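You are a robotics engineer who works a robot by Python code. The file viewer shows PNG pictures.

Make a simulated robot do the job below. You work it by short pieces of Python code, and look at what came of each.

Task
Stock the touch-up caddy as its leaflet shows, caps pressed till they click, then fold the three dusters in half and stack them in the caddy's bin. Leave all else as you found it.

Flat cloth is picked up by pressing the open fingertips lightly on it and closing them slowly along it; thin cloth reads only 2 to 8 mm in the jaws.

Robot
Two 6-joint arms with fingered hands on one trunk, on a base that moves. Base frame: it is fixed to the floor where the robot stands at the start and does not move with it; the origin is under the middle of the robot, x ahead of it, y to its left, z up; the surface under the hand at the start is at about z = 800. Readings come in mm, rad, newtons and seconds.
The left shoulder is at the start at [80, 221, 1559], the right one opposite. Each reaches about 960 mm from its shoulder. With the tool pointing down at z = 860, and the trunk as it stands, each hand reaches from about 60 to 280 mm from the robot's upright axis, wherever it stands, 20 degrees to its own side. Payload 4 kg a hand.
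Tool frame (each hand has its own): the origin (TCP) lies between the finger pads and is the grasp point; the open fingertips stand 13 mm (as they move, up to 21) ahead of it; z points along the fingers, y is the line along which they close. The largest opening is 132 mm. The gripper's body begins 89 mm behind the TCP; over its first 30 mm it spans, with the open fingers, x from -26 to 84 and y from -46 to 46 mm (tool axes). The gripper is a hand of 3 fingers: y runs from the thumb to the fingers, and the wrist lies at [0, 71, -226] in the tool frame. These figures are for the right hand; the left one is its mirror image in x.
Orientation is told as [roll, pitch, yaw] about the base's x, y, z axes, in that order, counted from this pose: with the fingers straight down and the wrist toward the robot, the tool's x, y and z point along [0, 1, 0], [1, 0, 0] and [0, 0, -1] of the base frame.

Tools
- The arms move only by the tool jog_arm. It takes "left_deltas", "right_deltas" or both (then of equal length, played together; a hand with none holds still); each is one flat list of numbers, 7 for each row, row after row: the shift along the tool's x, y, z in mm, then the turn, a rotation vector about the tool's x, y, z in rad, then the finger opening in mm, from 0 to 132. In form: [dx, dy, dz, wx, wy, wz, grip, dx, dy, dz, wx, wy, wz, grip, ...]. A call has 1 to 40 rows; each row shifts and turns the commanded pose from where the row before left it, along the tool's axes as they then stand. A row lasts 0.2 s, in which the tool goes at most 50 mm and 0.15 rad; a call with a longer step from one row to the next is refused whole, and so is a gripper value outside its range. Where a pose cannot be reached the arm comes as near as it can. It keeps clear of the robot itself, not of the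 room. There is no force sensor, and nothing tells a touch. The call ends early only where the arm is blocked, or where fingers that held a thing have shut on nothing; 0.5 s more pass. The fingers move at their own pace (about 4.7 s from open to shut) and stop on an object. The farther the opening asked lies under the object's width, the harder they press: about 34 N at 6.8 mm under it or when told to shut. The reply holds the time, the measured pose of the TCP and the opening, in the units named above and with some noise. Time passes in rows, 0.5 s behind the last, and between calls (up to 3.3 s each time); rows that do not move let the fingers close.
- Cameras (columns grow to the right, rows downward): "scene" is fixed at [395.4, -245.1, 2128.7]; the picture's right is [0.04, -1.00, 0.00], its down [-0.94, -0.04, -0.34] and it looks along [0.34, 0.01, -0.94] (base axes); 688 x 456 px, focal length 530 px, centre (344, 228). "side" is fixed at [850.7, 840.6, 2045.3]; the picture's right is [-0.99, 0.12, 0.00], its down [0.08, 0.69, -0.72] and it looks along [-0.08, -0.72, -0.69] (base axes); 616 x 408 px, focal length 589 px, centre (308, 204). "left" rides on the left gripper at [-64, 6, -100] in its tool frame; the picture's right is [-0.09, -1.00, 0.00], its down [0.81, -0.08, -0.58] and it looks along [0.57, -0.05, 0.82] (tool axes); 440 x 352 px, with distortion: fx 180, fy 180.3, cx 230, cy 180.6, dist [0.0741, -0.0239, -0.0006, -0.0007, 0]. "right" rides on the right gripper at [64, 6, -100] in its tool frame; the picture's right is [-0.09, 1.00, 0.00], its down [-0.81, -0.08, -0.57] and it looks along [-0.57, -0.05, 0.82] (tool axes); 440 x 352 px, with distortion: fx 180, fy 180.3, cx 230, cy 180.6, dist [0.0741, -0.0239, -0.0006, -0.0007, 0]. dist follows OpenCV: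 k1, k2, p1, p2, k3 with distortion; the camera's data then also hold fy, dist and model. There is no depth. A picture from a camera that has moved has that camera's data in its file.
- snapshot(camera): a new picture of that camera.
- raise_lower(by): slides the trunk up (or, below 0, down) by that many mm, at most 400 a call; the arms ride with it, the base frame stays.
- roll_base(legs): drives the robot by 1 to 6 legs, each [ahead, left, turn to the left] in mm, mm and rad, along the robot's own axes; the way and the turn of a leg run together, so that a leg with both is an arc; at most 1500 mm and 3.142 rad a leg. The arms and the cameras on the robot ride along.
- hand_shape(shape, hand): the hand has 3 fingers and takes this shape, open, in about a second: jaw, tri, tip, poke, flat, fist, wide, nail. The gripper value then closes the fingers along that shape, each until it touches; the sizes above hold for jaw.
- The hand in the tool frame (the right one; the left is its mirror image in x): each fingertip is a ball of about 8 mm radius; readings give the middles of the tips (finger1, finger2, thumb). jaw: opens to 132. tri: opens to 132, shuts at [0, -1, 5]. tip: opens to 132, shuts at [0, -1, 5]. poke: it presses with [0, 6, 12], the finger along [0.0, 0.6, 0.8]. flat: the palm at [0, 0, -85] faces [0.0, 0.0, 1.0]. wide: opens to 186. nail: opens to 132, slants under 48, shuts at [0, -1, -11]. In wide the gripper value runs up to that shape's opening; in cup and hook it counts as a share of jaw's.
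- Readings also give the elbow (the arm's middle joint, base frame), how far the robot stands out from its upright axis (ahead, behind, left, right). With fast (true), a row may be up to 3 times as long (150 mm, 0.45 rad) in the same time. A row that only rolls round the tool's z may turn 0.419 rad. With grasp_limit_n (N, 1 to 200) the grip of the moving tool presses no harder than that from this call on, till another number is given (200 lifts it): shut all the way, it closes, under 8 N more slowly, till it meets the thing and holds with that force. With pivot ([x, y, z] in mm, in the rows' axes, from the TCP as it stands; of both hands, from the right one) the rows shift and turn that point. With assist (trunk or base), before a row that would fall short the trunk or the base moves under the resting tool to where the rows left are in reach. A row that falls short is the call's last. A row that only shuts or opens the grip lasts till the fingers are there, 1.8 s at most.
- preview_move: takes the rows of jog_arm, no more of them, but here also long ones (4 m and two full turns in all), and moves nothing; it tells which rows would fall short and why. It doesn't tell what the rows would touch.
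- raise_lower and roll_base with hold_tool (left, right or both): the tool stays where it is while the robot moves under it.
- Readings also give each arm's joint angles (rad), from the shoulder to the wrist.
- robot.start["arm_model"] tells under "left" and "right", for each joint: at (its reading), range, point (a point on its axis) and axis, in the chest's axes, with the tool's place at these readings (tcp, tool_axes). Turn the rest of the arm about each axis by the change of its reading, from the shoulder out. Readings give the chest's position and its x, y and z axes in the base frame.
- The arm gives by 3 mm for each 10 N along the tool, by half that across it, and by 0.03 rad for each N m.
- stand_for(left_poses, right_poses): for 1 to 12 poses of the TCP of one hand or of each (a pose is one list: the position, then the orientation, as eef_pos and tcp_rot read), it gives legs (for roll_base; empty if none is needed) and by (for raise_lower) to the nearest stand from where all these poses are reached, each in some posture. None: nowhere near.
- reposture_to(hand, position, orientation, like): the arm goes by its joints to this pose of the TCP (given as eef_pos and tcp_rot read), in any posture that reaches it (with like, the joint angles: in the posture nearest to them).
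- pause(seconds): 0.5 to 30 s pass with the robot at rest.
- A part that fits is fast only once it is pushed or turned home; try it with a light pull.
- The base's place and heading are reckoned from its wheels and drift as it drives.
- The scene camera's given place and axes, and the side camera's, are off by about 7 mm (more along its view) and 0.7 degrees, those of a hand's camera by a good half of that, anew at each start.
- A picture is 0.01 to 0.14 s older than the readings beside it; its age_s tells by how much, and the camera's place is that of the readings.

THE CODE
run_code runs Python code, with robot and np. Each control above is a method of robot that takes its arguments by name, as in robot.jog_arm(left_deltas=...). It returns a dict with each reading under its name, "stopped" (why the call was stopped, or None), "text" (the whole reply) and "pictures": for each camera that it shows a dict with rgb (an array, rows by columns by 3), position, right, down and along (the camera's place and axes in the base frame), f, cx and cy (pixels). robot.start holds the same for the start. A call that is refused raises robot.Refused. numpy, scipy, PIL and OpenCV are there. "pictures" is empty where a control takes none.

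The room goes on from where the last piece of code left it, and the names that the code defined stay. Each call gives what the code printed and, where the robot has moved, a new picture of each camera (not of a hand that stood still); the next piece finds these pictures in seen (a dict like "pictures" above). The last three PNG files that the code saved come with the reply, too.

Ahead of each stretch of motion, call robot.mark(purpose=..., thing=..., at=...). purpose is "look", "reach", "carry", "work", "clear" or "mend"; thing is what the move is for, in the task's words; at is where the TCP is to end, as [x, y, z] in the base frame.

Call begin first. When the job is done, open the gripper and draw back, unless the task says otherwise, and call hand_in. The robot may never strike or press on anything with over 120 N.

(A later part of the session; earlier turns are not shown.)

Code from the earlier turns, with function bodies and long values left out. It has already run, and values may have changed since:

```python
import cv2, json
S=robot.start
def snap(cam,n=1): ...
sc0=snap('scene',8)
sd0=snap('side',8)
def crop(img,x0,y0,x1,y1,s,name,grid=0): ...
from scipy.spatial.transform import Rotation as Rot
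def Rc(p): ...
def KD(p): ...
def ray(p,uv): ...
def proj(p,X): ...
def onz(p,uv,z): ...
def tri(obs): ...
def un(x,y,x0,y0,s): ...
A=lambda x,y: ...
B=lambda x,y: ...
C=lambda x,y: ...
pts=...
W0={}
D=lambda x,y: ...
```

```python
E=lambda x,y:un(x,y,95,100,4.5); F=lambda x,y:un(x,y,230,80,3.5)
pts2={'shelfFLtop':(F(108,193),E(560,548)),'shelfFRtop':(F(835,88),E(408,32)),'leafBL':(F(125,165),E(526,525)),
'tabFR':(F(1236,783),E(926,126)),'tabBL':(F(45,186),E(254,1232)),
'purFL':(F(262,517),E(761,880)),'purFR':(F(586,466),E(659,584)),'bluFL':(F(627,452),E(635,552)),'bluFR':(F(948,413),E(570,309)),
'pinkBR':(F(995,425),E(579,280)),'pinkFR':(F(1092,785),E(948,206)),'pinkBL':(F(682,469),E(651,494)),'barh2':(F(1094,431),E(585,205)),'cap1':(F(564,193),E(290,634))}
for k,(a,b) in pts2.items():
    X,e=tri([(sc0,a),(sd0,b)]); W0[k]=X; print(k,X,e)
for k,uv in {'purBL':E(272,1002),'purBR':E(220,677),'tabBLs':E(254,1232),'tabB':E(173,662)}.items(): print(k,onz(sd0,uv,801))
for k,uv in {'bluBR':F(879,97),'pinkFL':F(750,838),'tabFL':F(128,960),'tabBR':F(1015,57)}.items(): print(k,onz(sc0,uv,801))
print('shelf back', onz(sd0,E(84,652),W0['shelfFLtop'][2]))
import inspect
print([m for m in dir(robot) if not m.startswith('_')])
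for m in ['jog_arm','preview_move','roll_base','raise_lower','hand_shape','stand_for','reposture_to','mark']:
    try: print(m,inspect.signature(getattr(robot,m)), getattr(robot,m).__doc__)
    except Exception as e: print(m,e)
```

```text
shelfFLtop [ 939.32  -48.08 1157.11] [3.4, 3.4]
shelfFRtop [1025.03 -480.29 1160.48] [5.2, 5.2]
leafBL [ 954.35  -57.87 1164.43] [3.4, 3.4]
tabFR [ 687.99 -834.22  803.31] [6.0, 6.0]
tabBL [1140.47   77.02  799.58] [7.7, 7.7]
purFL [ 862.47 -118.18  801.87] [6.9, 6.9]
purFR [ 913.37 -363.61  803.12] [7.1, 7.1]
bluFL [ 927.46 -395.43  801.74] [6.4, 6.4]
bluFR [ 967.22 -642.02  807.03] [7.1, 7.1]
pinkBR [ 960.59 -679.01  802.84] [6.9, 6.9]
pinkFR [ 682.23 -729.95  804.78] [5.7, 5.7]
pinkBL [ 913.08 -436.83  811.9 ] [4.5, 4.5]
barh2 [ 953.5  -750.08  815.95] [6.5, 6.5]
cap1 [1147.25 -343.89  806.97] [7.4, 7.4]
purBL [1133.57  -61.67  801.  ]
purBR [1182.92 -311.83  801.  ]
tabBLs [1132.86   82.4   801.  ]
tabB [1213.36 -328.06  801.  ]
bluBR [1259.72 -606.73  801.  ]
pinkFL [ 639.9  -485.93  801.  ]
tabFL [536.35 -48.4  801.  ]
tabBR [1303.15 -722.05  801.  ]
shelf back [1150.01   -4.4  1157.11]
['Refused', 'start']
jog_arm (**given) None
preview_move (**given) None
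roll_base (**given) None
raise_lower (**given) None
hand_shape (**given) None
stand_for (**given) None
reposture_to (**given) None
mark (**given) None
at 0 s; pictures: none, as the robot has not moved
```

```python
d=W0['h9']-W0['h1']; TH=np.arctan2(d[0],-d[1]); print('theta',TH)
O=np.array([536.,-48.,0]); 
def Rz(a): return Rot.from_euler('z',a).as_matrix()
def toT(X): return (np.array(X,float)-O)@Rz(TH)
def frT(X): return np.array(X,float)@Rz(TH).T+O
for k,v in W0.items(): print(k,toT(v))
print('robot',toT([0,0,0]))
crop(sc0['rgb'],230,320,620,456,3.5,'a.png',20)
crop(sd0['rgb'],340,100,616,408,4,'b.png',20)
```

```text
theta 0.19280651071156185
tan [334.02 -43.57 881.78]
black [298.01 -43.5  879.99]
red [262.12 -43.42 880.55]
white [225.83 -43.47 880.5 ]
brush [189.26 -45.32 901.41]
brown [154.02 -43.68 880.43]
yellow [117.88 -43.64 880.73]
grey [ 81.87 -43.87 879.56]
orange [ 45.96 -43.99 879.48]
h1 [ 244.63 -143.79  841.63]
h2 [ 244.35 -173.95  841.48]
h3 [ 244.38 -203.6   841.74]
h4 [ 244.6  -233.89  841.71]
h5 [ 244.4  -263.7   842.08]
h6 [ 244.69 -293.95  841.77]
h7 [ 244.63 -323.84  842.03]
h8 [ 244.66 -353.84  842.3 ]
h9 [ 244.63 -384.1   841.99]
pinL [ 243.82 -113.5   953.64]
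shL [ 244.29 -113.48  931.64]
pinR [ 244.24 -413.6   956.  ]
shR [ 243.94 -414.34  936.14]
cadFL [ 20.28 -98.73 838.41]
cadBL [271.52 -98.4  840.62]
rackBL [359.12 -17.49 824.36]
rackBR [360.71 -68.73 823.5 ]
shelfFLtop [ 395.83  -77.36 1157.11]
shelfFRtop [ 397.13 -517.98 1160.48]
leafBL [ 408.71  -89.85 1164.43]
tabFR [  -1.48 -800.77  803.31]
tabBL [617.22   6.88 799.58]
purFL [ 306.97 -131.44  801.87]
purFR [ 309.9  -382.07  803.12]
bluFL [ 317.63 -416.    801.74]
bluFR [ 309.41 -665.65  807.03]
pinkBR [ 295.81 -700.68  802.84]
pinkFR [  12.85 -697.33  804.78]
pinkBL [ 295.59 -453.88  811.9 ]
barh2 [ 275.24 -769.07  815.95]
cap1 [ 543.23 -407.53  806.97]
robot [-516.87  149.82    0.  ]
at 0 s; pictures: a.png, b.png
```

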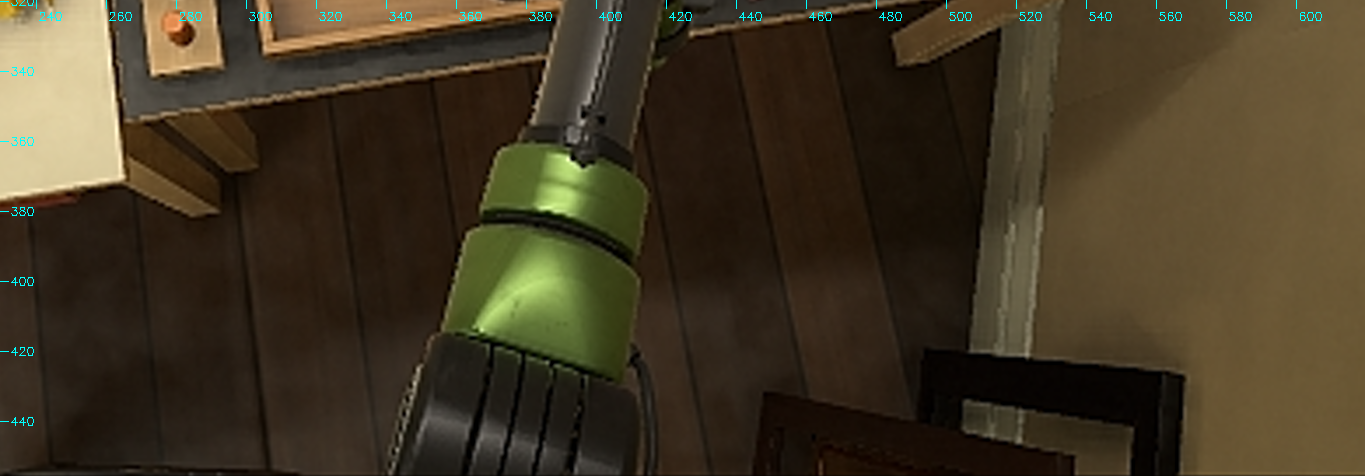

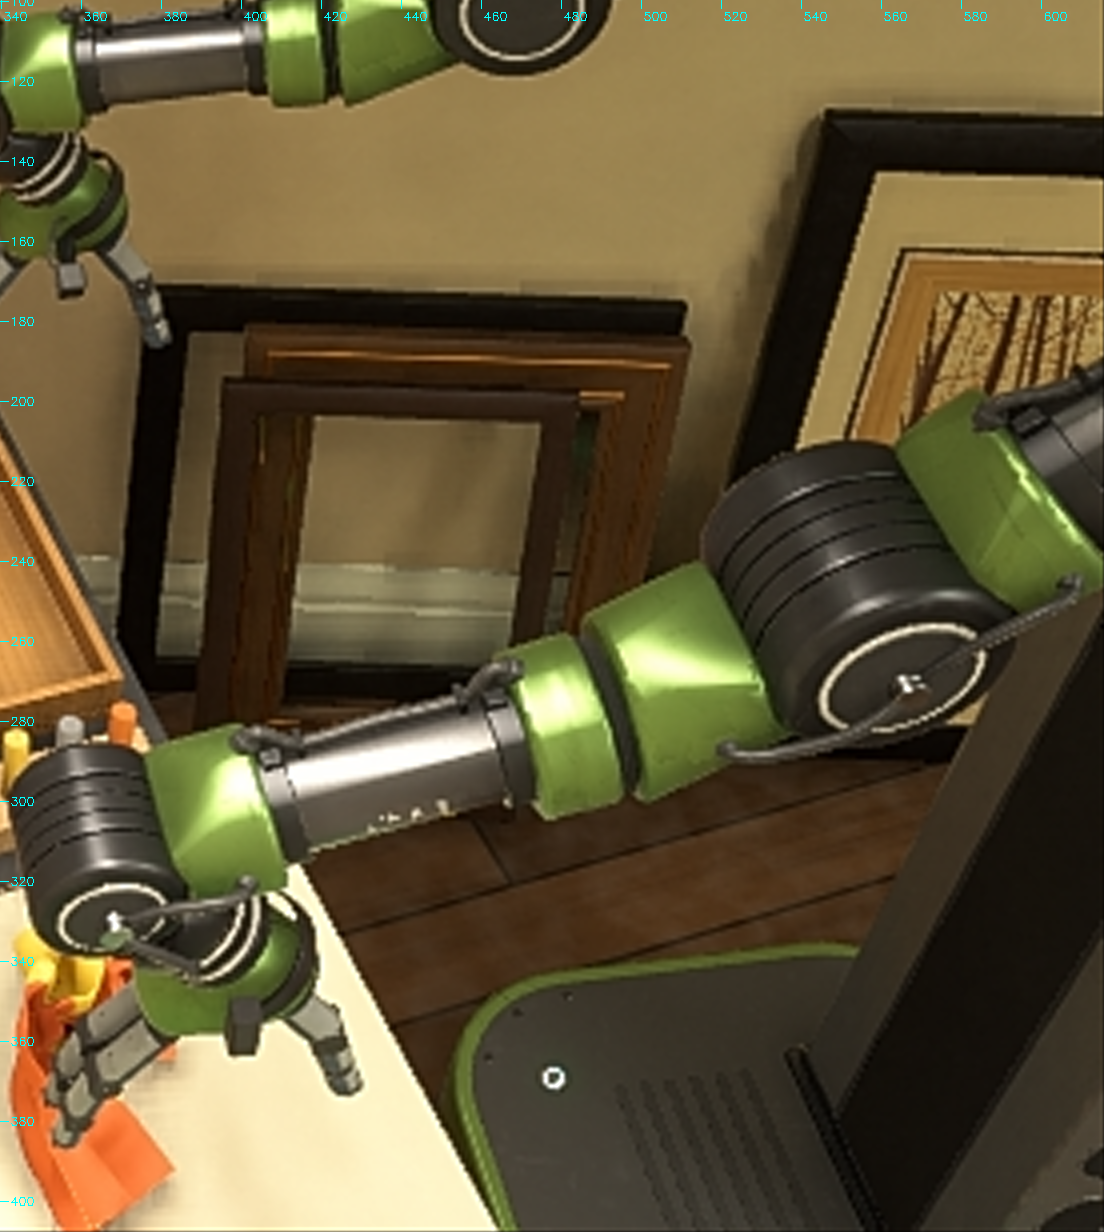

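```python
G=lambda x,y:un(x,y,230,320,3.5); Hh=lambda x,y:un(x,y,340,100,4)
for k,uv in {'baseboard1':G(1000,40),'baseboard2':G(972,345),'legR':G(897,65),'legR2':G(940,60),'legL':G(257,168),'leg2':G(218,213),'blackframe foot':G(925,350),'brown foot':G(765,392)}.items():
    X=onz(sc0,uv,0); print(k,X,toT(X))
for k,uv in {'bb':Hh(330,655),'blackfoot':Hh(330,695),'bigfoot':Hh(900,760)}.items():
    X=onz(sd0,uv,0); print(k,X,toT(X))
pr=S['pictures']['right']; Rr=lambda x,y:un(x,y,0,0,2.5)
for k,uv in {'fr1':Rr(335,305),'fr2':Rr(487,318),'fr3':Rr(295,330),'big':Rr(268,341),'big2':Rr(2,322),'wall':Rr(620,407),'blk':Rr(520,383)}.items():
    X=onz(pr,uv,0); print(k,X,toT(X))
print('base corner',tri([(pr,Rr(268,75)),(sd0,Hh(490,1000))]))
for z in (200,250,300): print(z,onz(sd0,Hh(457,1060),z),onz(sd0,Hh(700,955),z),onz(pr,Rr(285,20),z),onz(pr,Rr(130,113),z))
AM=S['arm_model']
def fk(side,q,full=False):
    m=AM[side]; R=np.eye(3); t=np.zeros(3); pts=[]
    for i in range(7):
        a=np.array(m['axis'][i]);p=np.array(m['point'][i])
        pts.append(R@p+t)
        if np.linalg.norm(a)<.5: continue
        Ri=Rot.from_rotvec(a/np.linalg.norm(a)*(q[i]-m['at'][i])).as_matrix()
        t=R@(p-Ri@p)+t; R=R@Ri
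    X=R@np.array(m['tcp'])+t; Rt=R@np.array(m['tool_axes']).T
    return (X,Rt,pts) if full else (X,Rt)
R0=np.array([[0,1,0],[1,0,0],[0,0,-1.]]).T
def RPY(r): return Rot.from_euler('xyz',r).as_matrix()@R0
def toRPY(R): return Rot.from_matrix(R@R0.T).as_euler('xyz')
for s in ('left','right'):
    X,R,p=fk(s,S[s+'_joint angles'],True); Cx=np.array(S['chest axes']).T
    print(s,Cx@X+S['chest position'],toRPY(Cx@R),np.array(p))
```

```text
baseboard1 [ 751.06 -914.89    0.  ] [  44.97 -892.03    0.  ]
baseboard2 [ 421.4 -862.3    0. ] [-268.51 -777.25    0.  ]
legR [ 718.   -796.17    0.  ] [  35.27 -769.18    0.  ]
legR2 [ 725.63 -845.25    0.  ] [  33.35 -818.81    0.  ]
legL [575.06 -78.08   0.  ] [ 32.57 -37.01   0.  ]
leg2 [525.11 -38.24   0.  ] [-8.82 11.67  0.  ]
blackframe foot [ 414.23 -811.29    0.  ] [-265.77 -725.81    0.  ]
brown foot [ 364.76 -637.65    0.  ] [-281.05 -545.91    0.  ]
bb [ 135.88 -825.77    0.  ] [-541.74 -686.69    0.  ]
blackfoot [ 150.69 -768.86    0.  ] [-516.3  -633.68    0.  ]
bigfoot [-441.82 -608.41    0.  ] [-1067.08  -362.66     0.  ]
fr1 [  11.16 -577.32    0.  ] [-616.54 -418.94    0.  ]
fr2 [ 343.24 -632.92    0.  ] [-301.26 -537.15    0.  ]
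fr3 [-102.15 -625.97    0.  ] [-737.08 -444.98    0.  ]
big [-175.17 -646.76    0.  ] [-812.72 -451.4     0.  ]
big2 [-731.06 -557.98    0.  ] [-1341.31  -257.74     0.  ]
wall [ 642.3  -895.95    0.  ] [ -58.15 -852.6     0.  ]
blk [ 391.56 -802.95    0.  ] [-286.43 -713.29    0.  ]
base corner (array([ 186.03, -219.23,  253.07]), [0.4, 0.4])
200 [ 213.12 -195.29  200.  ] [ -38.76 -274.39  200.  ] [ 209.21 -162.45  200.  ] [ -55.74 -238.88  200.  ]
250 [ 230.39 -167.22  250.  ] [ -14.66 -244.18  250.  ] [ 231.32 -170.7   250.  ] [ -17.85 -242.57  250.  ]
300 [ 247.67 -139.15  300.  ] [   9.45 -213.97  300.  ] [ 253.42 -178.94  300.  ] [  20.04 -246.26  300.  ]
left [597.48 220.87 941.68] [-0. -0. -0.] [[  74.2   221.5   103.9 ]
 [  74.5   221.5     0.3 ]
 [ 146.27  221.42  -86.34]
 [ 342.93  221.39 -264.27]
 [ 438.86  221.33 -329.22]
 [ 663.49  221.31 -389.31]
 [ 618.8   221.29 -443.22]]
right [ 571.46 -364.71  942.54] [ 0. -0.  0.] [[  74.2  -220.2   104.1 ]
 [  74.5  -220.2     0.5 ]
 [ 139.8  -236.94  -89.54]
 [ 321.62 -283.47 -276.97]
 [ 417.19 -307.86 -337.79]
 [ 637.1  -364.21 -388.13]
 [ 592.47 -364.26 -442.09]]
at 0 s; pictures: none, as the robot has not moved
```

```python
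for z in (0,30,60): print(z,onz(pr,Rr(355,20),z),onz(pr,Rr(325,100),z),onz(pr,Rr(200,125),z))
for uv in [(285,20),(288,0),(275,60),(240,92),(130,113),(40,115),(2,95)]: print(onz(pr,Rr(*uv),253))
for uv in [(457,1060),(470,1150),(500,1230),(500,985),(600,962),(850,945),(795,1050),(880,1230)]: print(onz(sd0,Hh(*uv),253))
IDX=[0,1,3,4,5,6]
AX={s:np.array([np.array(a)/max(np.linalg.norm(a),1e-9) for a in AM[s]['axis']]) for s in AM}
PT={s:np.array(AM[s]['point']) for s in AM}; AT={s:np.array(AM[s]['at']) for s in AM}; RG={s:np.array(AM[s]['range']) for s in AM}
def rod(a,t):
    K=np.array([[0,-a[2],a[1]],[a[2],0,-a[0]],[-a[1],a[0],0]]); return np.eye(3)+np.sin(t)*K+(1-np.cos(t))*K@K
TA={s:Rot.from_matrix(np.array(AM[s]['tool_axes']).T).as_matrix() for s in AM}
def fkj(s,q):
    R=np.eye(3);t=np.zeros(3);ps=[];ax=[]
    for i in range(7):
        ps.append(R@PT[s][i]+t); ax.append(R@AX[s][i])
        if i==2: continue
        Ri=rod(AX[s][i],q[i]-AT[s][i]); t=R@(PT[s][i]-Ri@PT[s][i])+t; R=R@Ri
    return R@np.array(AM[s]['tcp'])+t,R@TA[s],np.array(ps),np.array(ax)
def ik(s,X,R,q0,it=60):
    q=np.array(q0,float)
    for k in range(it):
        x,r,ps,ax=fkj(s,q)
        e=np.r_[(X-x)/300,cv2.Rodrigues(R@r.T)[0].ravel()]
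        if np.abs(e).max()<2e-4: break
        J=np.array([np.r_[np.cross(ax[i],x-ps[i])/300,ax[i]] for i in IDX]).T
        dq=J.T@np.linalg.solve(J@J.T+1e-4*np.eye(6),e)
        dq*=min(1,0.4/np.abs(dq).max()); q[IDX]+=dq
        q=np.clip(q,RG[s][:,0],RG[s][:,1])
    return q,np.linalg.norm(e[:3])*300,np.linalg.norm(e[3:])
def chestT(st): # x,y,heading,z
    Rh=Rz(st[2]); return np.array([st[0],st[1],st[3]])+Rh@np.array([6.5+3,0,-2.5]),Rh
def Rt(yaw,tilt=0,tdir=0):
    # yaw relative to the table; tilt swings the fingertips toward table direction tdir
    a=Rz(TH+tdir)@np.array([0,-1.,0])
    return rod(a,tilt)@Rz(TH+yaw)@R0
def ikw(s,X,R,st,q0=None):
    c,Rh=chestT(st); Xc=Rh.T@(X-c); Rc_=Rh.T@R
    if q0 is not None: return ik(s,Xc,Rc_,q0)
    out=[]
    w=Xc+Rc_@np.array([0,71,-226.])-PT[s][1]; yaw=np.arctan2(w[1],w[0])*(1 if s=='left' else -1)
    for q4,q5,q6 in [(0,-1,0),(0,-1,2),(0,-1,-2),(1.5,-1,2),(-1.5,-1,-2),(1.5,-1,-2),(-1.5,-1,2),(0,1,0),(1.5,1,1.5),(-1.5,1,-1.5),(1.5,1,-1.5),(-1.5,1,1.5),(2.5,1,0),(-2.5,1,0)]:
        q,e,er=ik(s,Xc,Rc_,[np.clip(yaw,-1.8,1.8),.5,0,1.2,q4,q5,q6])
        if e<1 and er<.01 and not any(np.abs(q-o).max()<.05 for o in out): out.append(q)
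    return out
def links(s,q,st):
    c,Rh=chestT(st); x,r,ps,ax=fkj(s,q); return ps@Rh.T+c
pi=np.pi
st=(380,-343,-0.16,1330)
for nm,s,p,yaw in [('orange','left',(46,-43.6,867),pi/2),('orange','left',(46,-43.6,867),-pi/2),('tan','left',(334,-43.6,867),pi/2),('tan','left',(334,-43.6,867),-pi/2),('h1','left',(244,-144,875),pi),('h9','left',(244,-384,875),pi),
  ('orange','right',(46,-43.6,867),-pi/2),('tan','right',(334,-43.6,867),-pi/2),('h1','right',(244,-144,875),pi),('h9','right',(244,-384,875),pi),('bar','right',(428,-769,812),pi/2),('cap1','left',(543,-407,812),pi-.5),('cap2','right',(372,-693,812),pi)]:
    for q in ikw(s,frT(p),Rt(yaw),st): print(nm,s,round(yaw,2),q,'elbow',toT(links(s,q,st)[3]))
```

```text
0 [ 233.86 -138.26    0.  ] [ 142.09 -232.07    0.  ] [ -94.82 -250.08    0.  ]
30 [ 243.86 -142.96   30.  ] [ 154.74 -234.05   30.  ] [ -75.33 -251.55   30.  ]
60 [ 253.86 -147.65   60.  ] [ 167.39 -236.04   60.  ] [ -55.84 -253.01   60.  ]
[ 232.64 -171.19  253.  ]
[ 244.45 -154.58  253.  ]
[ 202.52 -205.82  253.  ]
[ 141.57 -232.9   253.  ]
[ -15.58 -242.79  253.  ]
[-137.6  -233.74  253.  ]
[-173.42 -207.38  253.  ]
[ 231.43 -165.53  253.  ]
[245.29 -82.73 253.  ]
[242.13 -11.47 253.  ]
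[ 172.3  -233.09  253.  ]
[  77.28 -245.64  253.  ]
[-149.58 -236.93  253.  ]
[ -59.29 -141.37  253.  ]
[-62.63  24.03 253.  ]
tan left -1.57 [ 0.27  0.09  0.    1.99 -0.79 -2.01 -1.86] elbow [ 18.42 -87.51 958.04]
tan left -1.57 [0.27 0.09 0.   1.99 2.36 2.01 1.28] elbow [ 18.45 -87.5  958.05]
h1 left 3.14 [ 0.08 -0.31  0.    2.41 -0.17 -1.43 -2.91] elbow [-128.98  -60.38  958.95]
h9 left 3.14 [-0.58  0.07  0.    2.04 -0.54 -1.64 -2.38] elbow [ -13.91 -133.64  956.81]
h9 left 3.14 [-0.57  0.07  0.    2.04  2.6   1.64  0.76] elbow [ -13.88 -133.66  956.82]
orange right -1.57 [-1.34  0.26  0.    1.77  0.37 -1.43  2.62] elbow [-132.01 -384.44  975.67]
orange right -1.57 [-1.34  0.26  0.    1.77 -2.77  1.43 -0.52] elbow [-132.04 -384.5   975.65]
tan right -1.57 [-0.97  0.91  0.    0.67  0.6  -1.2   2.07] elbow [  54.44 -311.64 1128.04]
tan right -1.57 [-0.97  0.91  0.    0.67 -2.54  1.2  -1.07] elbow [  54.35 -311.75 1127.81]
h1 right 3.14 [-1.1   0.42  0.    1.55 -0.45 -1.44 -2.46] elbow [ -68.06 -368.27 1001.48]
h1 right 3.14 [-1.1   0.42  0.    1.55  2.69  1.44  0.68] elbow [ -68.11 -368.31 1001.44]
h9 right 3.14 [-0.64  0.12  0.    1.98 -0.18 -1.43 -2.89] elbow [-127.85 -473.08  960.15]
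cap2 right 3.14 [ 0.02  0.46  0.    1.3   0.26 -1.11  2.73] elbow [ -18.37 -568.79 1010.01]
at 0 s; pictures: none, as the robot has not moved
```

```python
from scipy.interpolate import CubicSpline, PchipInterpolator
from scipy.spatial.transform import Slerp
def read(n=6,cam='side'):
    rs=[robot.snapshot(camera=cam) for i in range(n)]
    return avg(rs)
def avg(rs):
    o={}
    for s in ('left','right'):
        o[s]=dict(X=np.mean([r[s+'_eef_pos'] for r in rs],0),R=Rot.from_matrix([RPY(r[s+'_tcp_rot']) for r in rs]).mean().as_matrix(),
                  q=np.mean([r[s+'_joint angles'] for r in rs],0),tips=np.mean([r[s+'_fingertips'] for r in rs],0),w=np.mean([r[s+'_gripper_width'] for r in rs]),
                  sd=np.std([r[s+'_eef_pos'] for r in rs],0),sdr=np.std([r[s+'_tcp_rot'] for r in rs],0))
    o['chest']=np.mean([r['chest position'] for r in rs],0); o['C']=Rot.from_matrix(np.mean([r['chest axes'] for r in rs],0).T).as_matrix()
    o['base']=np.mean([r['robot x, y, heading'] for r in rs],0); o['time']=rs[-1]['time']
    return o
r0=read(12); 
np.set_printoptions(precision=3,suppress=True,linewidth=160)
for s in ('left','right'): print(s,r0[s])
print(r0['chest'],r0['base'],r0['time'])
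def logR(R): return Rot.from_matrix(R).as_rotvec()
def expR(w): return Rot.from_rotvec(w).as_matrix()
def torows(X0,R0_,poses):
    out=[];X,R=np.array(X0,float),R0_
    for Xn,Rn,g in poses:
        out+=list(R.T@(Xn-X))+list(logR(R.T@Rn))+[float(g)]; X,R=Xn,Rn
    return [float(v) for v in out]
def dense(keys,m=400):
    # keys: (X,R,grip); smooth curve through them
    Xs=np.array([k[0] for k in keys],float); n=len(keys)
    w=[np.zeros(3)]; ang=[]
    for i in range(1,n): ang.append(np.linalg.norm(logR(keys[i-1][1].T@keys[i][1])))
    seg=np.maximum(np.maximum(np.linalg.norm(np.diff(Xs,axis=0),axis=1),np.array(ang)*330),1e-3)
    t=np.r_[0,np.cumsum(seg)]; tt=np.linspace(0,t[-1],m)
    XT=PchipInterpolator(t,toT(Xs))(tt); X=frT(XT)
    R=Slerp(t,Rot.from_matrix([k[1] for k in keys]))(tt).as_matrix()
    g=np.interp(tt,t,[k[2] for k in keys])
    return X,R,g
def timed(keys,v=42,w=0.135,n=None,vend=0.3,vstart=0.4):
    X,R,g=dense(keys)
    ds=np.maximum(np.linalg.norm(np.diff(X,axis=0),axis=1)/v,np.linalg.norm(Rot.from_matrix(np.transpose(R[:-1],(0,2,1))@R[1:]).as_rotvec(),axis=1)/w)
    s=np.r_[0,np.cumsum(ds)]; L=s[-1]
    sp=np.minimum(1,np.minimum(np.sqrt(vstart**2+0.7*s),np.sqrt(vend**2+0.5*(L-s))))
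    T=np.r_[0,np.cumsum(ds/((sp[1:]+sp[:-1])/2))]
    N=n or max(1,int(np.ceil(T[-1])))
    f=np.interp(np.linspace(0,T[-1],N+1)[1:],T,np.arange(len(T)))
    sl=Slerp(np.arange(len(T)),Rot.from_matrix(R))(np.clip(f,0,len(T)-1)).as_matrix()
    return [(np.array([np.interp(a,np.arange(len(T)),X[:,j]) for j in range(3)]),sl[i],float(np.interp(a,np.arange(len(T)),g))) for i,a in enumerate(f)]
def sim(s,poses,q0,c,C,show=False):
    q=np.array(q0,float); Q=[];worst=0;mx=0;L=[]
    for X,R,g in poses:
        qn,e,er=ik(s,C.T@(X-c),C.T@R,q); mx=max(mx,np.abs(qn-q).max()); q=qn; worst=max(worst,e,er*300); Q.append(q)
        L.append(toT(fkj(s,q)[2]@C.T+c))
        if show: print(toT(X),q,round(e,1),round(er,3))
    Q=np.array(Q);L=np.array(L)
    print(s,'n',len(poses),'err %.1f maxdq %.2f'%(worst,mx),'qmin',Q.min(0)[IDX].round(2),'qmax',Q.max(0)[IDX].round(2),'elbow zmin %.0f'%L[:,3,2].min(),'wrist umax %.0f'%L[:,5,0].max())
    return Q,L
CMD={s:[r0[s]['X'].copy(),r0[s]['R'].copy(),132.] for s in ('left','right')}
kl=[tuple(CMD['left']),(np.array([440,176,1010.]),Rz(-pi/2)@R0,34)]
kr=[tuple(CMD['right']),(np.array([350,-350,1060.]),Rz(pi/2)@R0,60)]
pl=timed(kl,n=15);prr=timed(kr,n=15)
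sim('left',pl,r0['left']['q'],r0['chest'],r0['C'],True); sim('right',prr,r0['right']['q'],r0['chest'],r0['C'],True)
print(robot.preview_move(left_deltas=torows(*CMD['left'][:2],pl),right_deltas=torows(*CMD['right'][:2],prr))['text'])
```

```text
Traceback (most recent call last):
  File "code10", line 16, in <module>
    r0=read(12);
  File "code10", line 6, in read
    return avg(rs)
  File "code10", line 10, in avg
    o[s]=dict(X=np.mean([r[s+'_eef_pos'] for r in rs],0),R=Rot.from_matrix([RPY(r[s+'_tcp_rot']) for r in rs]).mean().as_matrix(),
                         ~^^^^^^^^^^^^^^
KeyError: 'left_eef_pos'
at 0 s; pictures: none, as the robot has not moved
```

```python
r=robot.snapshot(camera='left'); print({k:v for k,v in r.items() if k!='pictures'})
for cam in('left','right'):
    ps=[robot.snapshot(camera=cam)['pictures'][cam] for i in range(6)]
    for p in ps: print(p['position'],p['right'],p['along'],p['age_s'])
r=robot.preview_move(left_deltas=[0,0,-1,0,0,0,132]); print(r)
```

```text
{'stopped': None, 'text': 'taken', 'taken': ''}
[ 605.9  156.7 1037.8] [-1.   -0.09  0.  ] [-0.05  0.57 -0.82] 0.024
[ 605.9  156.7 1037.8] [-1.   -0.09  0.  ] [-0.05  0.57 -0.82] 0.024
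[ 605.9  156.7 1037.8] [-1.   -0.09  0.  ] [-0.05  0.57 -0.82] 0.024
[ 605.9  156.7 1037.8] [-1.   -0.09  0.  ] [-0.05  0.57 -0.82] 0.024
[ 605.9  156.7 1037.8] [-1.   -0.09  0.  ] [-0.05  0.57 -0.82] 0.024
[ 605.9  156.7 1037.8] [-1.   -0.09  0.  ] [-0.05  0.57 -0.82] 0.024
[ 580.1 -300.8 1039. ] [ 1.   -0.09  0.  ] [-0.05 -0.57 -0.82] 0.019
[ 580.1 -300.8 1039. ] [ 1.   -0.09  0.  ] [-0.05 -0.57 -0.82] 0.019
[ 580.1 -300.8 1039. ] [ 1.   -0.09  0.  ] [-0.05 -0.57 -0.82] 0.019
[ 580.1 -300.8 1039. ] [ 1.   -0.09  0.  ] [-0.05 -0.57 -0.82] 0.019
[ 580.1 -300.8 1039. ] [ 1.   -0.09  0.  ] [-0.05 -0.57 -0.82] 0.019
[ 580.1 -300.8 1039. ] [ 1.   -0.09  0.  ] [-0.05 -0.57 -0.82] 0.019
{'stopped': None, 'text': 'every row is in reach\nleft fingertips at the last pose, as now bent (base frame): [[672.0, 209.0, 937.0], [672.0, 233.0, 937.0], [523.0, 221.0, 938.0]]', 'every row is in reach': '', 'left fingertips at the last pose, as now bent (base frame)': [[672.0, 209.0, 937.0], [672.0, 233.0, 937.0], [523.0, 221.0, 938.0]], 'pictures': {}}
at 0 s; pictures: scene, side
```

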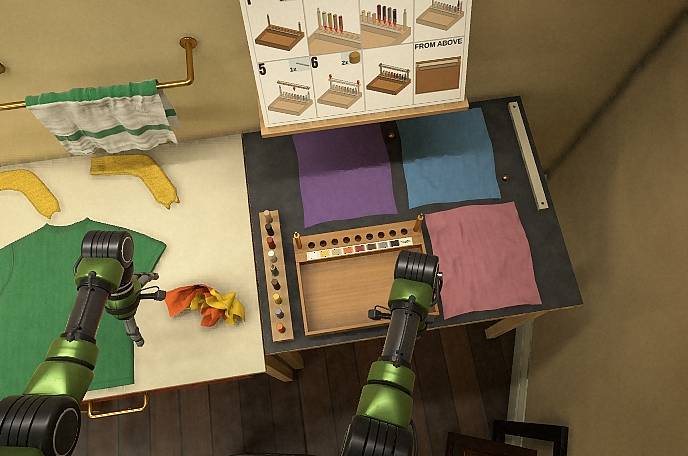

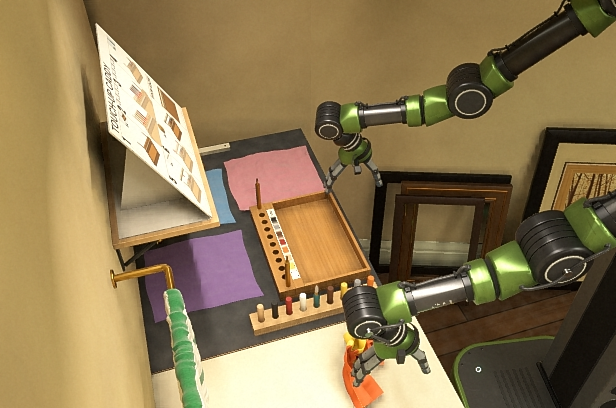

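```python
np.set_printoptions(precision=3,suppress=True,linewidth=160)
r0=avg([S])
def logR(R): return Rot.from_matrix(R).as_rotvec()
def expR(w): return Rot.from_rotvec(w).as_matrix()
def torows(X0,R0_,poses):
    out=[];X,R=np.array(X0,float),R0_
    for Xn,Rn,g in poses:
        out+=list(R.T@(Xn-X))+list(logR(R.T@Rn))+[float(g)]; X,R=Xn,Rn
    return [float(v) for v in out]
def dense(keys,m=400):
    Xs=np.array([k[0] for k in keys],float); n=len(keys); ang=[]
    for i in range(1,n): ang.append(np.linalg.norm(logR(keys[i-1][1].T@keys[i][1])))
    seg=np.maximum(np.maximum(np.linalg.norm(np.diff(Xs,axis=0),axis=1),np.array(ang)*330),1e-3)
    t=np.r_[0,np.cumsum(seg)]; tt=np.linspace(0,t[-1],m)
    XT=PchipInterpolator(t,toT(Xs))(tt); X=frT(XT)
    R=Slerp(t,Rot.from_matrix([k[1] for k in keys]))(tt).as_matrix()
    g=np.interp(tt,t,[k[2] for k in keys])
    return X,R,g
def timed(keys,v=42,w=0.135,n=None,vend=0.3,vstart=0.4):
    X,R,g=dense(keys)
    ds=np.maximum(np.linalg.norm(np.diff(X,axis=0),axis=1)/v,np.linalg.norm(Rot.from_matrix(np.transpose(R[:-1],(0,2,1))@R[1:]).as_rotvec(),axis=1)/w)+1e-9
    s=np.r_[0,np.cumsum(ds)]; L=s[-1]
    sp=np.minimum(1,np.minimum(np.sqrt(vstart**2+0.7*s),np.sqrt(vend**2+0.5*(L-s))))
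    T=np.r_[0,np.cumsum(ds/((sp[1:]+sp[:-1])/2))]
    N=n or max(1,int(np.ceil(T[-1])))
    f=np.interp(np.linspace(0,T[-1],N+1)[1:],T,np.arange(len(T)))
    sl=Slerp(np.arange(len(T)),Rot.from_matrix(R))(np.clip(f,0,len(T)-1)).as_matrix()
    return [(np.array([np.interp(a,np.arange(len(T)),X[:,j]) for j in range(3)]),sl[i],float(np.interp(a,np.arange(len(T)),g))) for i,a in enumerate(f)]
def sim(s,poses,q0,c,C,show=False):
    q=np.array(q0,float); Q=[];worst=0;mx=0;L=[]
    for X,R,g in poses:
        qn,e,er=ik(s,C.T@(X-c),C.T@R,q); mx=max(mx,np.abs(qn-q).max()); q=qn; worst=max(worst,e,er*300); Q.append(q)
        L.append(toT(fkj(s,q)[2]@C.T+c))
        if show: print(toT(X).round(0),q.round(2),round(e,1),round(er,3))
    Q=np.array(Q);L=np.array(L)
    print(s,'n',len(poses),'err %.1f maxdq %.2f'%(worst,mx),'qmin',Q.min(0)[IDX].round(2),'qmax',Q.max(0)[IDX].round(2),'elbow zmin %.0f'%L[:,3,2].min(),'wrist umax %.0f'%L[:,5,0].max())
    return Q,L
CMD={s:[r0[s]['X'].copy(),r0[s]['R'].copy(),132.] for s in ('left','right')}
kl=[tuple(CMD['left']),(np.array([430,176,1010.]),Rz(-pi/2)@R0,34)]
kr=[tuple(CMD['right']),(np.array([350,-350,1060.]),Rz(pi/2)@R0,60)]
pl=timed(kl,n=15);prr=timed(kr,n=15)
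sim('left',pl,r0['left']['q'],r0['chest'],r0['C'],True); sim('right',prr,r0['right']['q'],r0['chest'],r0['C'],True)
print(robot.preview_move(left_deltas=torows(*CMD['left'][:2],pl),right_deltas=torows(*CMD['right'][:2],prr))['text'])
stA=frT((-250,-220,0)); print(stA)
st=(stA[0],stA[1],TH,1559)
for nm,s,p,yaw in [('orange','left',(46,-43.6,867),-pi/2),('tan','left',(334,-43.6,867),-pi/2),('h1','left',(244,-144,875),pi),('h9','left',(244,-384,875),pi)]:
    for q in ikw(s,frT(p),Rt(yaw),st): print(nm,s,round(yaw,2),q,'elbow',toT(links(s,q,st)[3]))
```

```text
[107. 250. 942.] [-0.01  0.67  0.    0.66 -0.04 -2.01 -0.06] 3.7 0.015
[ 96. 250. 947.] [-0.03  0.6   0.    0.79 -0.1  -2.01 -0.15] 18.5 0.078
[ 83. 249. 952.] [-0.05  0.53  0.    0.93 -0.18 -2.01 -0.28] 30.8 0.131
[ 69. 248. 957.] [-0.07  0.47  0.    1.04 -0.25 -2.01 -0.4 ] 38.9 0.166
[ 56. 247. 963.] [-0.1   0.42  0.    1.15 -0.33 -2.01 -0.53] 43.3 0.187
[ 43. 247. 968.] [-0.12  0.36  0.    1.25 -0.4  -2.01 -0.66] 44.4 0.193
[ 30. 246. 973.] [-0.15  0.31  0.    1.34 -0.47 -2.01 -0.78] 42.9 0.188
[ 17. 245. 979.] [-0.17  0.26  0.    1.42 -0.53 -2.01 -0.9 ] 39.1 0.173
[  3. 244. 984.] [-0.2   0.21  0.    1.5  -0.59 -2.01 -1.02] 33.6 0.15
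[-10. 243. 989.] [-0.22  0.16  0.    1.58 -0.63 -2.01 -1.13] 26.8 0.121
[-23. 242. 995.] [-0.24  0.11  0.    1.65 -0.67 -2.01 -1.23] 19.0 0.086
[ -36.  242. 1000.] [-0.27  0.07  0.    1.73 -0.69 -2.01 -1.33] 10.5 0.048
[ -47.  241. 1004.] [-0.29  0.02  0.    1.79 -0.71 -2.01 -1.41] 2.9 0.013
[ -56.  240. 1008.] [-0.31 -0.01  0.    1.83 -0.72 -1.99 -1.46] 0.0 0.0
[ -61.  240. 1010.] [-0.32 -0.03  0.    1.86 -0.73 -1.98 -1.5 ] 0.0 0.0
left n 15 err 58.0 maxdq 0.14 qmin [-0.32 -0.03  0.66 -0.73 -2.01 -1.5 ] qmax [-0.01  0.67  1.86 -0.04 -1.98 -0.06] elbow zmin 1183 wrist umax 176
[ -33. -317.  945.] [ 0.25  0.6   0.    0.78 -0.22 -2.01 -0.35] 9.6 0.041
[ -47. -313.  953.] [ 0.24  0.52  0.    0.94 -0.3  -2.01 -0.47] 22.3 0.096
[ -63. -308.  962.] [ 0.23  0.44  0.    1.1  -0.38 -2.01 -0.62] 30.6 0.133
[ -79. -304.  971.] [ 0.22  0.37  0.    1.24 -0.47 -2.01 -0.77] 33.6 0.147
[ -96. -300.  980.] [ 0.21  0.3   0.    1.36 -0.54 -2.01 -0.92] 32.5 0.144
[-112. -295.  989.] [ 0.2   0.24  0.    1.48 -0.6  -2.01 -1.06] 28.2 0.127
[-128. -291.  998.] [ 0.2   0.18  0.    1.59 -0.66 -2.01 -1.2 ] 21.6 0.098
[-145. -287. 1007.] [ 0.19  0.12  0.    1.69 -0.7  -2.01 -1.33] 13.3 0.06
[-161. -282. 1016.] [ 0.19  0.05  0.    1.79 -0.72 -2.01 -1.45] 3.6 0.017
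[-177. -278. 1025.] [ 0.19 -0.01  0.    1.88 -0.74 -1.97 -1.57] 0.0 0.0
[-193. -273. 1034.] [ 0.19 -0.07  0.    1.97 -0.74 -1.92 -1.68] 0.0 0.0
[-210. -269. 1043.] [ 0.19 -0.13  0.    2.06 -0.74 -1.86 -1.79] 0.0 0.0
[-224. -265. 1051.] [ 0.2  -0.18  0.    2.13 -0.72 -1.81 -1.88] 0.0 0.0
[-234. -263. 1056.] [ 0.21 -0.22  0.    2.18 -0.7  -1.77 -1.95] 0.0 0.0
[-240. -261. 1060.] [ 0.21 -0.24  0.    2.22 -0.69 -1.75 -1.99] 0.0 0.0
right n 15 err 44.2 maxdq 0.16 qmin [ 0.19 -0.24  0.78 -0.74 -2.01 -1.99] qmax [ 0.25  0.6   2.22 -0.22 -1.75 -0.35] elbow zmin 1182 wrist umax 37
left hand would fall short: row 1, 2, 3, 4, 5, 6, 7, 8, 9, 10, 11, 12, 13, 15 (row 1: joint 5 at its end (1 is at the shoulder); short by 5.0 mm and 0.035 rad; another posture of the arm reaches the last pose; with assist the robot looks for a place from which the rows are in reach)
right hand would fall short: row 1, 2, 3, 4, 5, 6, 7, 8, 9, 10, 11, 12, 13, 14, 15 (row 1: joint 5 at its end (1 is at the shoulder); short by 10.0 mm and 0.052 rad; another posture of the arm reaches the last pose; with assist the robot looks for a place from which the rows are in reach)
left fingertips at the last pose, as now bent (base frame): [[416.0, 103.0, 1006.0], [440.0, 103.0, 1006.0], [428.0, 252.0, 1007.0]]
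right fingertips at the last pose, as now bent (base frame): [[336.0, -275.0, 1056.0], [360.0, -275.0, 1056.0], [348.0, -424.0, 1057.0]]
[ 332.788 -311.827    0.   ]
orange left -1.57 [-0.503 -0.341  0.     1.731 -0.607 -1.741 -1.066] elbow [-243.176   44.547 1190.414]
orange left -1.57 [-0.502 -0.341  0.     1.731  2.534  1.741  2.076] elbow [-243.155   44.51  1190.405]
tan left -1.57 [-0.228  0.459  0.     0.782 -0.681 -1.463 -1.189] elbow [  30.275  -43.882 1238.256]
tan left -1.57 [-0.228  0.459  0.     0.781  2.461  1.462  1.952] elbow [  30.345  -43.874 1238.298]
h1 left 3.14 [-0.406 -0.012  0.     1.453 -0.354 -0.82  -2.575] elbow [-133.914  -11.849 1181.509]
h1 left 3.14 [-0.406 -0.012  0.     1.453  2.788  0.819  0.566] elbow [-133.921  -11.842 1181.508]
h9 left 3.14 [-0.851  0.446  0.     0.83  -0.666 -0.894 -1.964] elbow [ -35.612 -146.039 1235.42 ]
h9 left 3.14 [-0.851  0.446  0.     0.829  2.475  0.893  1.178] elbow [ -35.51  -146.123 1235.499]
at 0 s; pictures: scene, side
```

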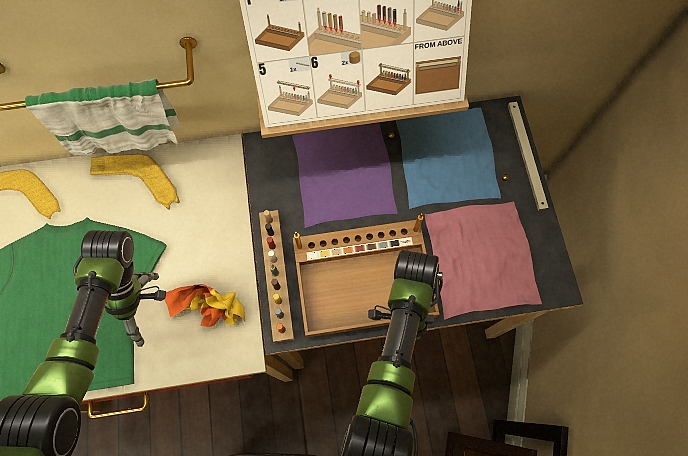

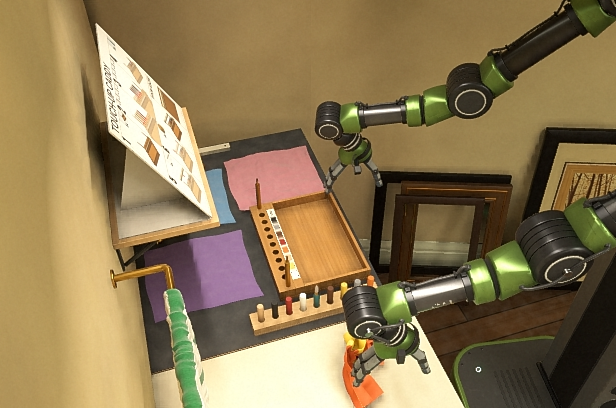

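```python
def jkeys(s,q0,X1,R1,g0,g1,c,C,X0,R0_,q1=None,m=12):
    # keys along a straight line in joint space, pinned to the true end poses
    qa,_,_=ik(s,C.T@(X0-c),C.T@R0_,q0)
    if q1 is None:
        q1=qa.copy()
        for f in np.linspace(0,1,12):
            q1,e,er=ik(s,C.T@(X0+(X1-X0)*f-c),C.T@R0_@expR(logR(R0_.T@R1)*f),q1)
    else: q1,e,er=ik(s,C.T@(X1-c),C.T@R1,q1)
    assert e<1 and er<.01,(e,er,q1)
    xa,ra,_,_=fkj(s,qa); dX=X0-(C@xa+c); dR=logR((C@ra).T@R0_)
    ks=[]
    for f in np.linspace(0,1,m):
        x,r,_,_=fkj(s,qa+(q1-qa)*f); ks.append((C@x+c+dX*(1-f),C@r@expR(dR*(1-f)),g0+(g1-g0)*f))
    return ks
c,Cc=r0['chest'],r0['C']
kl=jkeys('left',r0['left']['q'],np.array([455,176,985.]),Rz(-pi/2)@R0,132,34,c,Cc,*CMD['left'][:2])
kr=jkeys('right',r0['right']['q'],np.array([320,-390,1050.]),Rz(pi/2)@R0,132,60,c,Cc,*CMD['right'][:2])
pl=timed(kl,n=16);prr=timed(kr,n=16)
sim('left',pl,r0['left']['q'],c,Cc,True); sim('right',prr,r0['right']['q'],c,Cc,True)
print(robot.preview_move(left_deltas=torows(*CMD['left'][:2],pl),right_deltas=torows(*CMD['right'][:2],prr))['text'])
```

```text
[114. 247. 937.] [-0.01  0.7   0.    0.58 -0.02 -1.97 -0.05] 0.0 0.0
[112. 240. 933.] [-0.03  0.66  0.    0.65 -0.06 -1.96 -0.13] 0.0 0.0
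[109. 233. 930.] [-0.05  0.61  0.    0.73 -0.11 -1.96 -0.23] 0.0 0.0
[103. 227. 929.] [-0.07  0.57  0.    0.81 -0.16 -1.95 -0.32] 0.0 0.0
[ 97. 221. 928.] [-0.09  0.52  0.    0.89 -0.21 -1.95 -0.42] 0.0 0.0
[ 88. 216. 928.] [-0.11  0.47  0.    0.97 -0.25 -1.95 -0.52] 0.0 0.0
[ 79. 212. 930.] [-0.13  0.43  0.    1.05 -0.3  -1.94 -0.62] 0.0 0.0
[ 68. 209. 932.] [-0.15  0.38  0.    1.13 -0.35 -1.94 -0.72] 0.0 0.0
[ 55. 209. 936.] [-0.17  0.33  0.    1.21 -0.4  -1.93 -0.83] 0.0 0.0
[ 42. 209. 941.] [-0.19  0.28  0.    1.3  -0.45 -1.93 -0.93] 0.0 0.0
[ 27. 211. 947.] [-0.21  0.23  0.    1.38 -0.5  -1.92 -1.04] 0.0 0.0
[ 12. 214. 955.] [-0.24  0.18  0.    1.47 -0.56 -1.92 -1.14] 0.0 0.0
[ -5. 220. 964.] [-0.26  0.13  0.    1.56 -0.61 -1.91 -1.25] 0.0 0.0
[-19. 226. 972.] [-0.28  0.08  0.    1.63 -0.65 -1.91 -1.34] 0.0 0.0
[-29. 231. 980.] [-0.29  0.05  0.    1.69 -0.69 -1.91 -1.41] 0.0 0.0
[-37. 235. 985.] [-0.3   0.03  0.    1.72 -0.71 -1.9  -1.46] 0.0 0.0
left n 16 err 0.0 maxdq 0.11 qmin [-0.3   0.03  0.58 -0.71 -1.97 -1.46] qmax [-0.01  0.7   1.72 -0.02 -1.9  -0.05] elbow zmin 1185 wrist umax 179
[ -25. -320.  936.] [ 0.26  0.63  0.    0.71 -0.2  -1.98 -0.34] 0.0 0.0
[ -27. -320.  932.] [ 0.26  0.57  0.    0.81 -0.22 -1.96 -0.44] 0.0 0.0
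[ -33. -319.  928.] [ 0.27  0.51  0.    0.91 -0.25 -1.93 -0.57] 0.0 0.0
[ -41. -318.  928.] [ 0.28  0.44  0.    1.02 -0.28 -1.91 -0.69] 0.0 0.0
[ -52. -317.  928.] [ 0.29  0.38  0.    1.13 -0.32 -1.88 -0.82] 0.0 0.0
[ -66. -314.  931.] [ 0.3   0.31  0.    1.24 -0.35 -1.86 -0.94] 0.0 0.0
[ -82. -312.  937.] [ 0.31  0.24  0.    1.35 -0.38 -1.83 -1.07] 0.0 0.0
[-101. -309.  944.] [ 0.32  0.17  0.    1.46 -0.41 -1.8  -1.2 ] 0.0 0.0
[-121. -306.  953.] [ 0.33  0.11  0.    1.57 -0.45 -1.78 -1.33] 0.0 0.0
[-144. -304.  964.] [ 0.34  0.04  0.    1.68 -0.48 -1.75 -1.46] 0.0 0.0
[-169. -301.  977.] [ 0.35 -0.03  0.    1.8  -0.51 -1.72 -1.59] 0.0 0.0
[-195. -299.  992.] [ 0.36 -0.1   0.    1.91 -0.54 -1.69 -1.72] 0.0 0.0
[-223. -297. 1010.] [ 0.37 -0.17  0.    2.02 -0.58 -1.67 -1.85] 0.0 0.0
[-247. -296. 1027.] [ 0.38 -0.23  0.    2.12 -0.61 -1.64 -1.96] 0.0 0.0
[-266. -295. 1041.] [ 0.38 -0.27  0.    2.19 -0.63 -1.63 -2.04] 0.0 0.0
[-278. -294. 1050.] [ 0.39 -0.3   0.    2.23 -0.64 -1.62 -2.1 ] 0.0 0.0
right n 16 err 0.0 maxdq 0.13 qmin [ 0.26 -0.3   0.71 -0.64 -1.98 -2.1 ] qmax [ 0.39  0.63  2.23 -0.2  -1.62 -0.34] elbow zmin 1182 wrist umax 38
every row is in reach
left fingertips at the last pose, as now bent (base frame): [[441.0, 103.0, 981.0], [465.0, 103.0, 981.0], [453.0, 252.0, 982.0]]
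right fingertips at the last pose, as now bent (base frame): [[306.0, -315.0, 1046.0], [330.0, -315.0, 1046.0], [318.0, -464.0, 1047.0]]
at 0 s; pictures: scene, side
```

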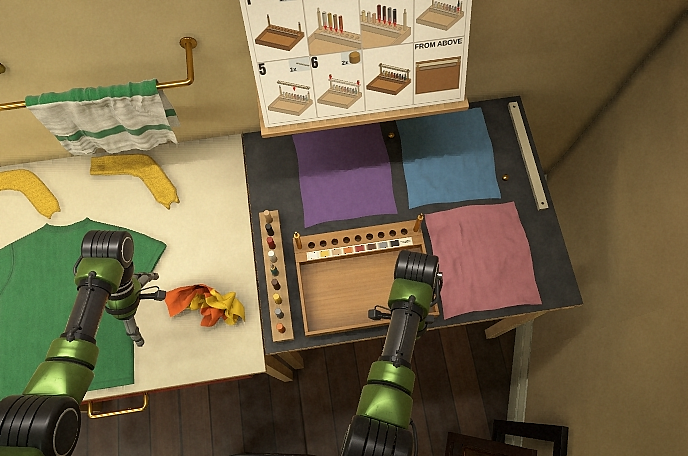

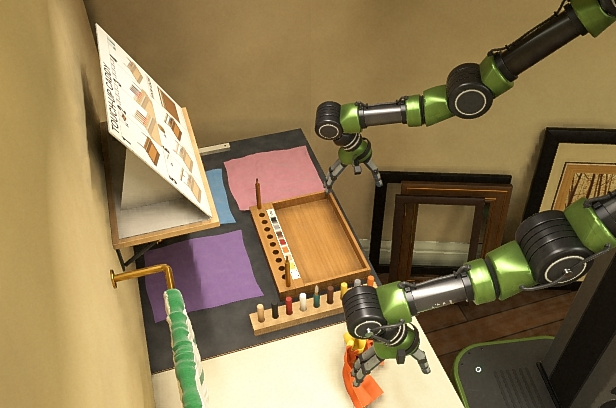

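```python
LOG=[]; VIEWS={}
def keep(name,cam,n=4):
    p=snap(cam,n); p.pop('ims'); p['r']=LAST; VIEWS[name]=p; return p
LAST=S
keep('L0','left'); keep('R0','right')
def state(r=None):
    r=r or LAST; return avg([r])
def go(left=None,right=None,**kw):
    global LAST
    a={}
    n=max(len(left or []),len(right or []))
    for s,p in (('left',left),('right',right)):
        if p:
            p=list(p)+[p[-1]]*(n-len(p)); a[s+'_deltas']=torows(CMD[s][0],CMD[s][1],p)
    r=robot.jog_arm(**a,**kw); LAST=r; LOG.append({k:v for k,v in r.items() if k!='pictures'})
    st_=state(r)
    for s,p in (('left',left),('right',right)):
        if p:
            CMD[s]=[np.array(p[-1][0]),p[-1][1],p[-1][2]]
            print(s,'at',toT(st_[s]['X']).round(1),'err',((st_[s]['X']-CMD[s][0])@Rz(TH)).round(1),'rot',(logR(st_[s]['R']@CMD[s][1].T)@Rz(TH)).round(3),'w',st_[s]['w'],'tips',st_[s]['tips'].tolist(),'t',r['time'],'chest z',st_['chest'][2])
    if r['stopped']: print('STOPPED',r['stopped'],r['text'])
    return r
robot.mark(purpose='reach',thing='white stick',at=[455,176,985])
r=go(pl,prr); print(r['text'])
keep('L1','left'); keep('R1','right'); keep('sc1','scene'); keep('sd1','side');
```

```text
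left at [-38.8 236.5 986.6] err [-2.2  1.1  1.6] rot [-0.003  0.001  0.004] w 34.2 tips [[-12.1, 25.6, 5.3], [12.7, 25.0, 5.4], [0.7, -25.3, 4.3]] t 4.6 chest z 1559.0
right at [-279.4 -293.  1051.5] err [-1.9  1.3  1.5] rot [-0.002 -0.002  0.   ] w 59.1 tips [[11.7, 38.8, 6.3], [-12.0, 38.6, 6.5], [0.0, -38.5, 4.5]] t 4.6 chest z 1559.0
time: 4.6
left_eef_pos: [452.6, 176.7, 986.6]
left_tcp_rot: [0.0, -0.003, -1.567]
left_gripper_width: 34.2
left_shape: jaw
left_fingertips: [[-12.1, 25.6, 5.3], [12.7, 25.0, 5.4], [0.7, -25.3, 4.3]]
left_joint angles: [-0.297, 0.019, 0.0, 1.744, -0.705, -1.909, -1.463]
left_elbow: [123.0, 208.0, 1185.0]
right_eef_pos: [317.9, -389.1, 1051.5]
right_tcp_rot: [-0.002, 0.002, 1.571]
right_gripper_width: 59.1
right_shape: jaw
right_fingertips: [[11.7, 38.8, 6.3], [-12.0, 38.6, 6.5], [0.0, -38.5, 4.5]]
right_joint angles: [0.391, -0.311, 0.0, 2.248, -0.637, -1.614, -2.096]
right_elbow: [8.0, -191.0, 1190.0]
left joints allow a turn about the tool's z of: [1.571, -0.175]
right joints allow a turn about the tool's z of: [0.524, -0.698]
trunk travel left (down, up): [-812.0, 28.0]
robot x, y, heading: [-1.0, -2.3, 0.003]
stands out: [500.0, 290.0, 310.0, 460.0]
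chest position: [2.1, -0.5, 1559.0]
chest axes: [[1.0, 0.0, -0.0013], [0.0, 1.0, 0.0003], [0.0013, -0.0003, 1.0]]
at 5 s; pictures: scene, right, left, side
```

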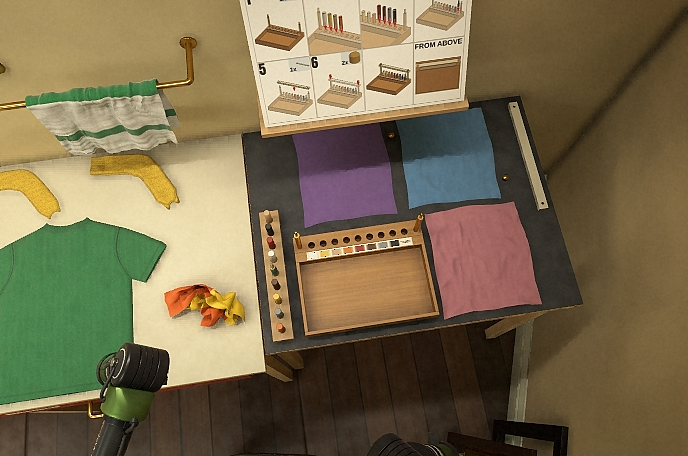

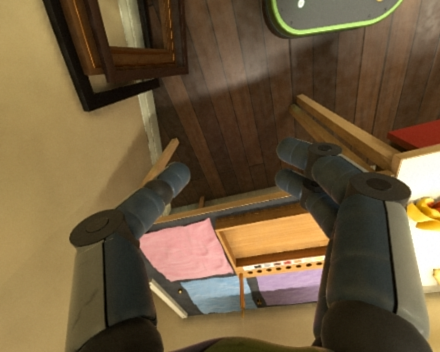

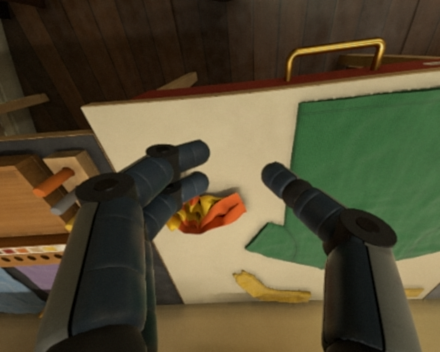

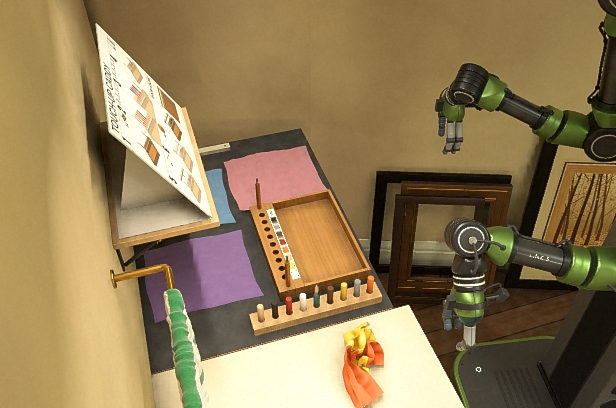

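```python
def tool_of(p,s):
    r=p['r']; return np.array(r[s+'_eef_pos']),RPY(r[s+'_tcp_rot'])
for nm,s in (('L0','left'),('L1','left'),('R0','right'),('R1','right')):
    p=VIEWS[nm]; X,R=tool_of(p,s); print(nm,R.T@(p['position']-X),(R.T@Rc(p)).T.ravel())
def toolcam(s):
    p=VIEWS['L1' if s=='left' else 'R1']; X,R=tool_of(p,s); q=dict(p); M=R.T@Rc(p)
    q.update(position=R.T@(p['position']-X),right=M[:,0],down=M[:,1],along=M[:,2]); return q
def onx(p,uv,x):
    o,d=ray(p,uv); return o+d*(x-o[0])/d[0]
tl=toolcam('left')
print('thumb knuckle',onx(tl,(367,226),-11),onx(tl,(396,240),-11),'finger knuckle',onx(tl,(107,185),-23),onx(tl,(77,194),-23),'dip',onx(tl,(161,150),-21))
print('open: ',onx(tl,(385,236),-11),onx(tl,(60,195),-23))
im=crop(VIEWS['L1']['rgb'],0,0,440,352,3,'a.png',40)
im=crop(VIEWS['R1']['rgb'],0,0,440,352,3,'b.png',40)
print(proj(tl,LAST['left_fingertips']))
```

```text
L0 [-63.5     5.303 -98.611] [-0.092 -0.996  0.002  0.816 -0.077 -0.573  0.571 -0.051  0.819]
L1 [-64.719   5.25  -98.585] [-0.093 -0.996  0.002  0.813 -0.077 -0.577  0.574 -0.052  0.817]
R0 [ 64.9   6.2 -99.1] [-0.092  0.996 -0.    -0.814 -0.076 -0.576 -0.574 -0.053  0.817]
R1 [ 64.2     6.515 -99.142] [-0.092  0.996  0.001 -0.814 -0.075 -0.577 -0.574 -0.054  0.817]
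thumb knuckle [-11.    -56.054 -46.854] [-11.    -63.27  -52.912] finger knuckle [-23.     43.898 -47.551] [-23.     49.749 -53.023] dip [-21.     36.46  -14.253]
open:  [-11.    -60.17  -51.369] [-23.     53.923 -53.959]
[[190.407 150.912]
 [192.522 182.706]
 [265.966 175.099]]
at 5 s; pictures: a.png, b.png
```

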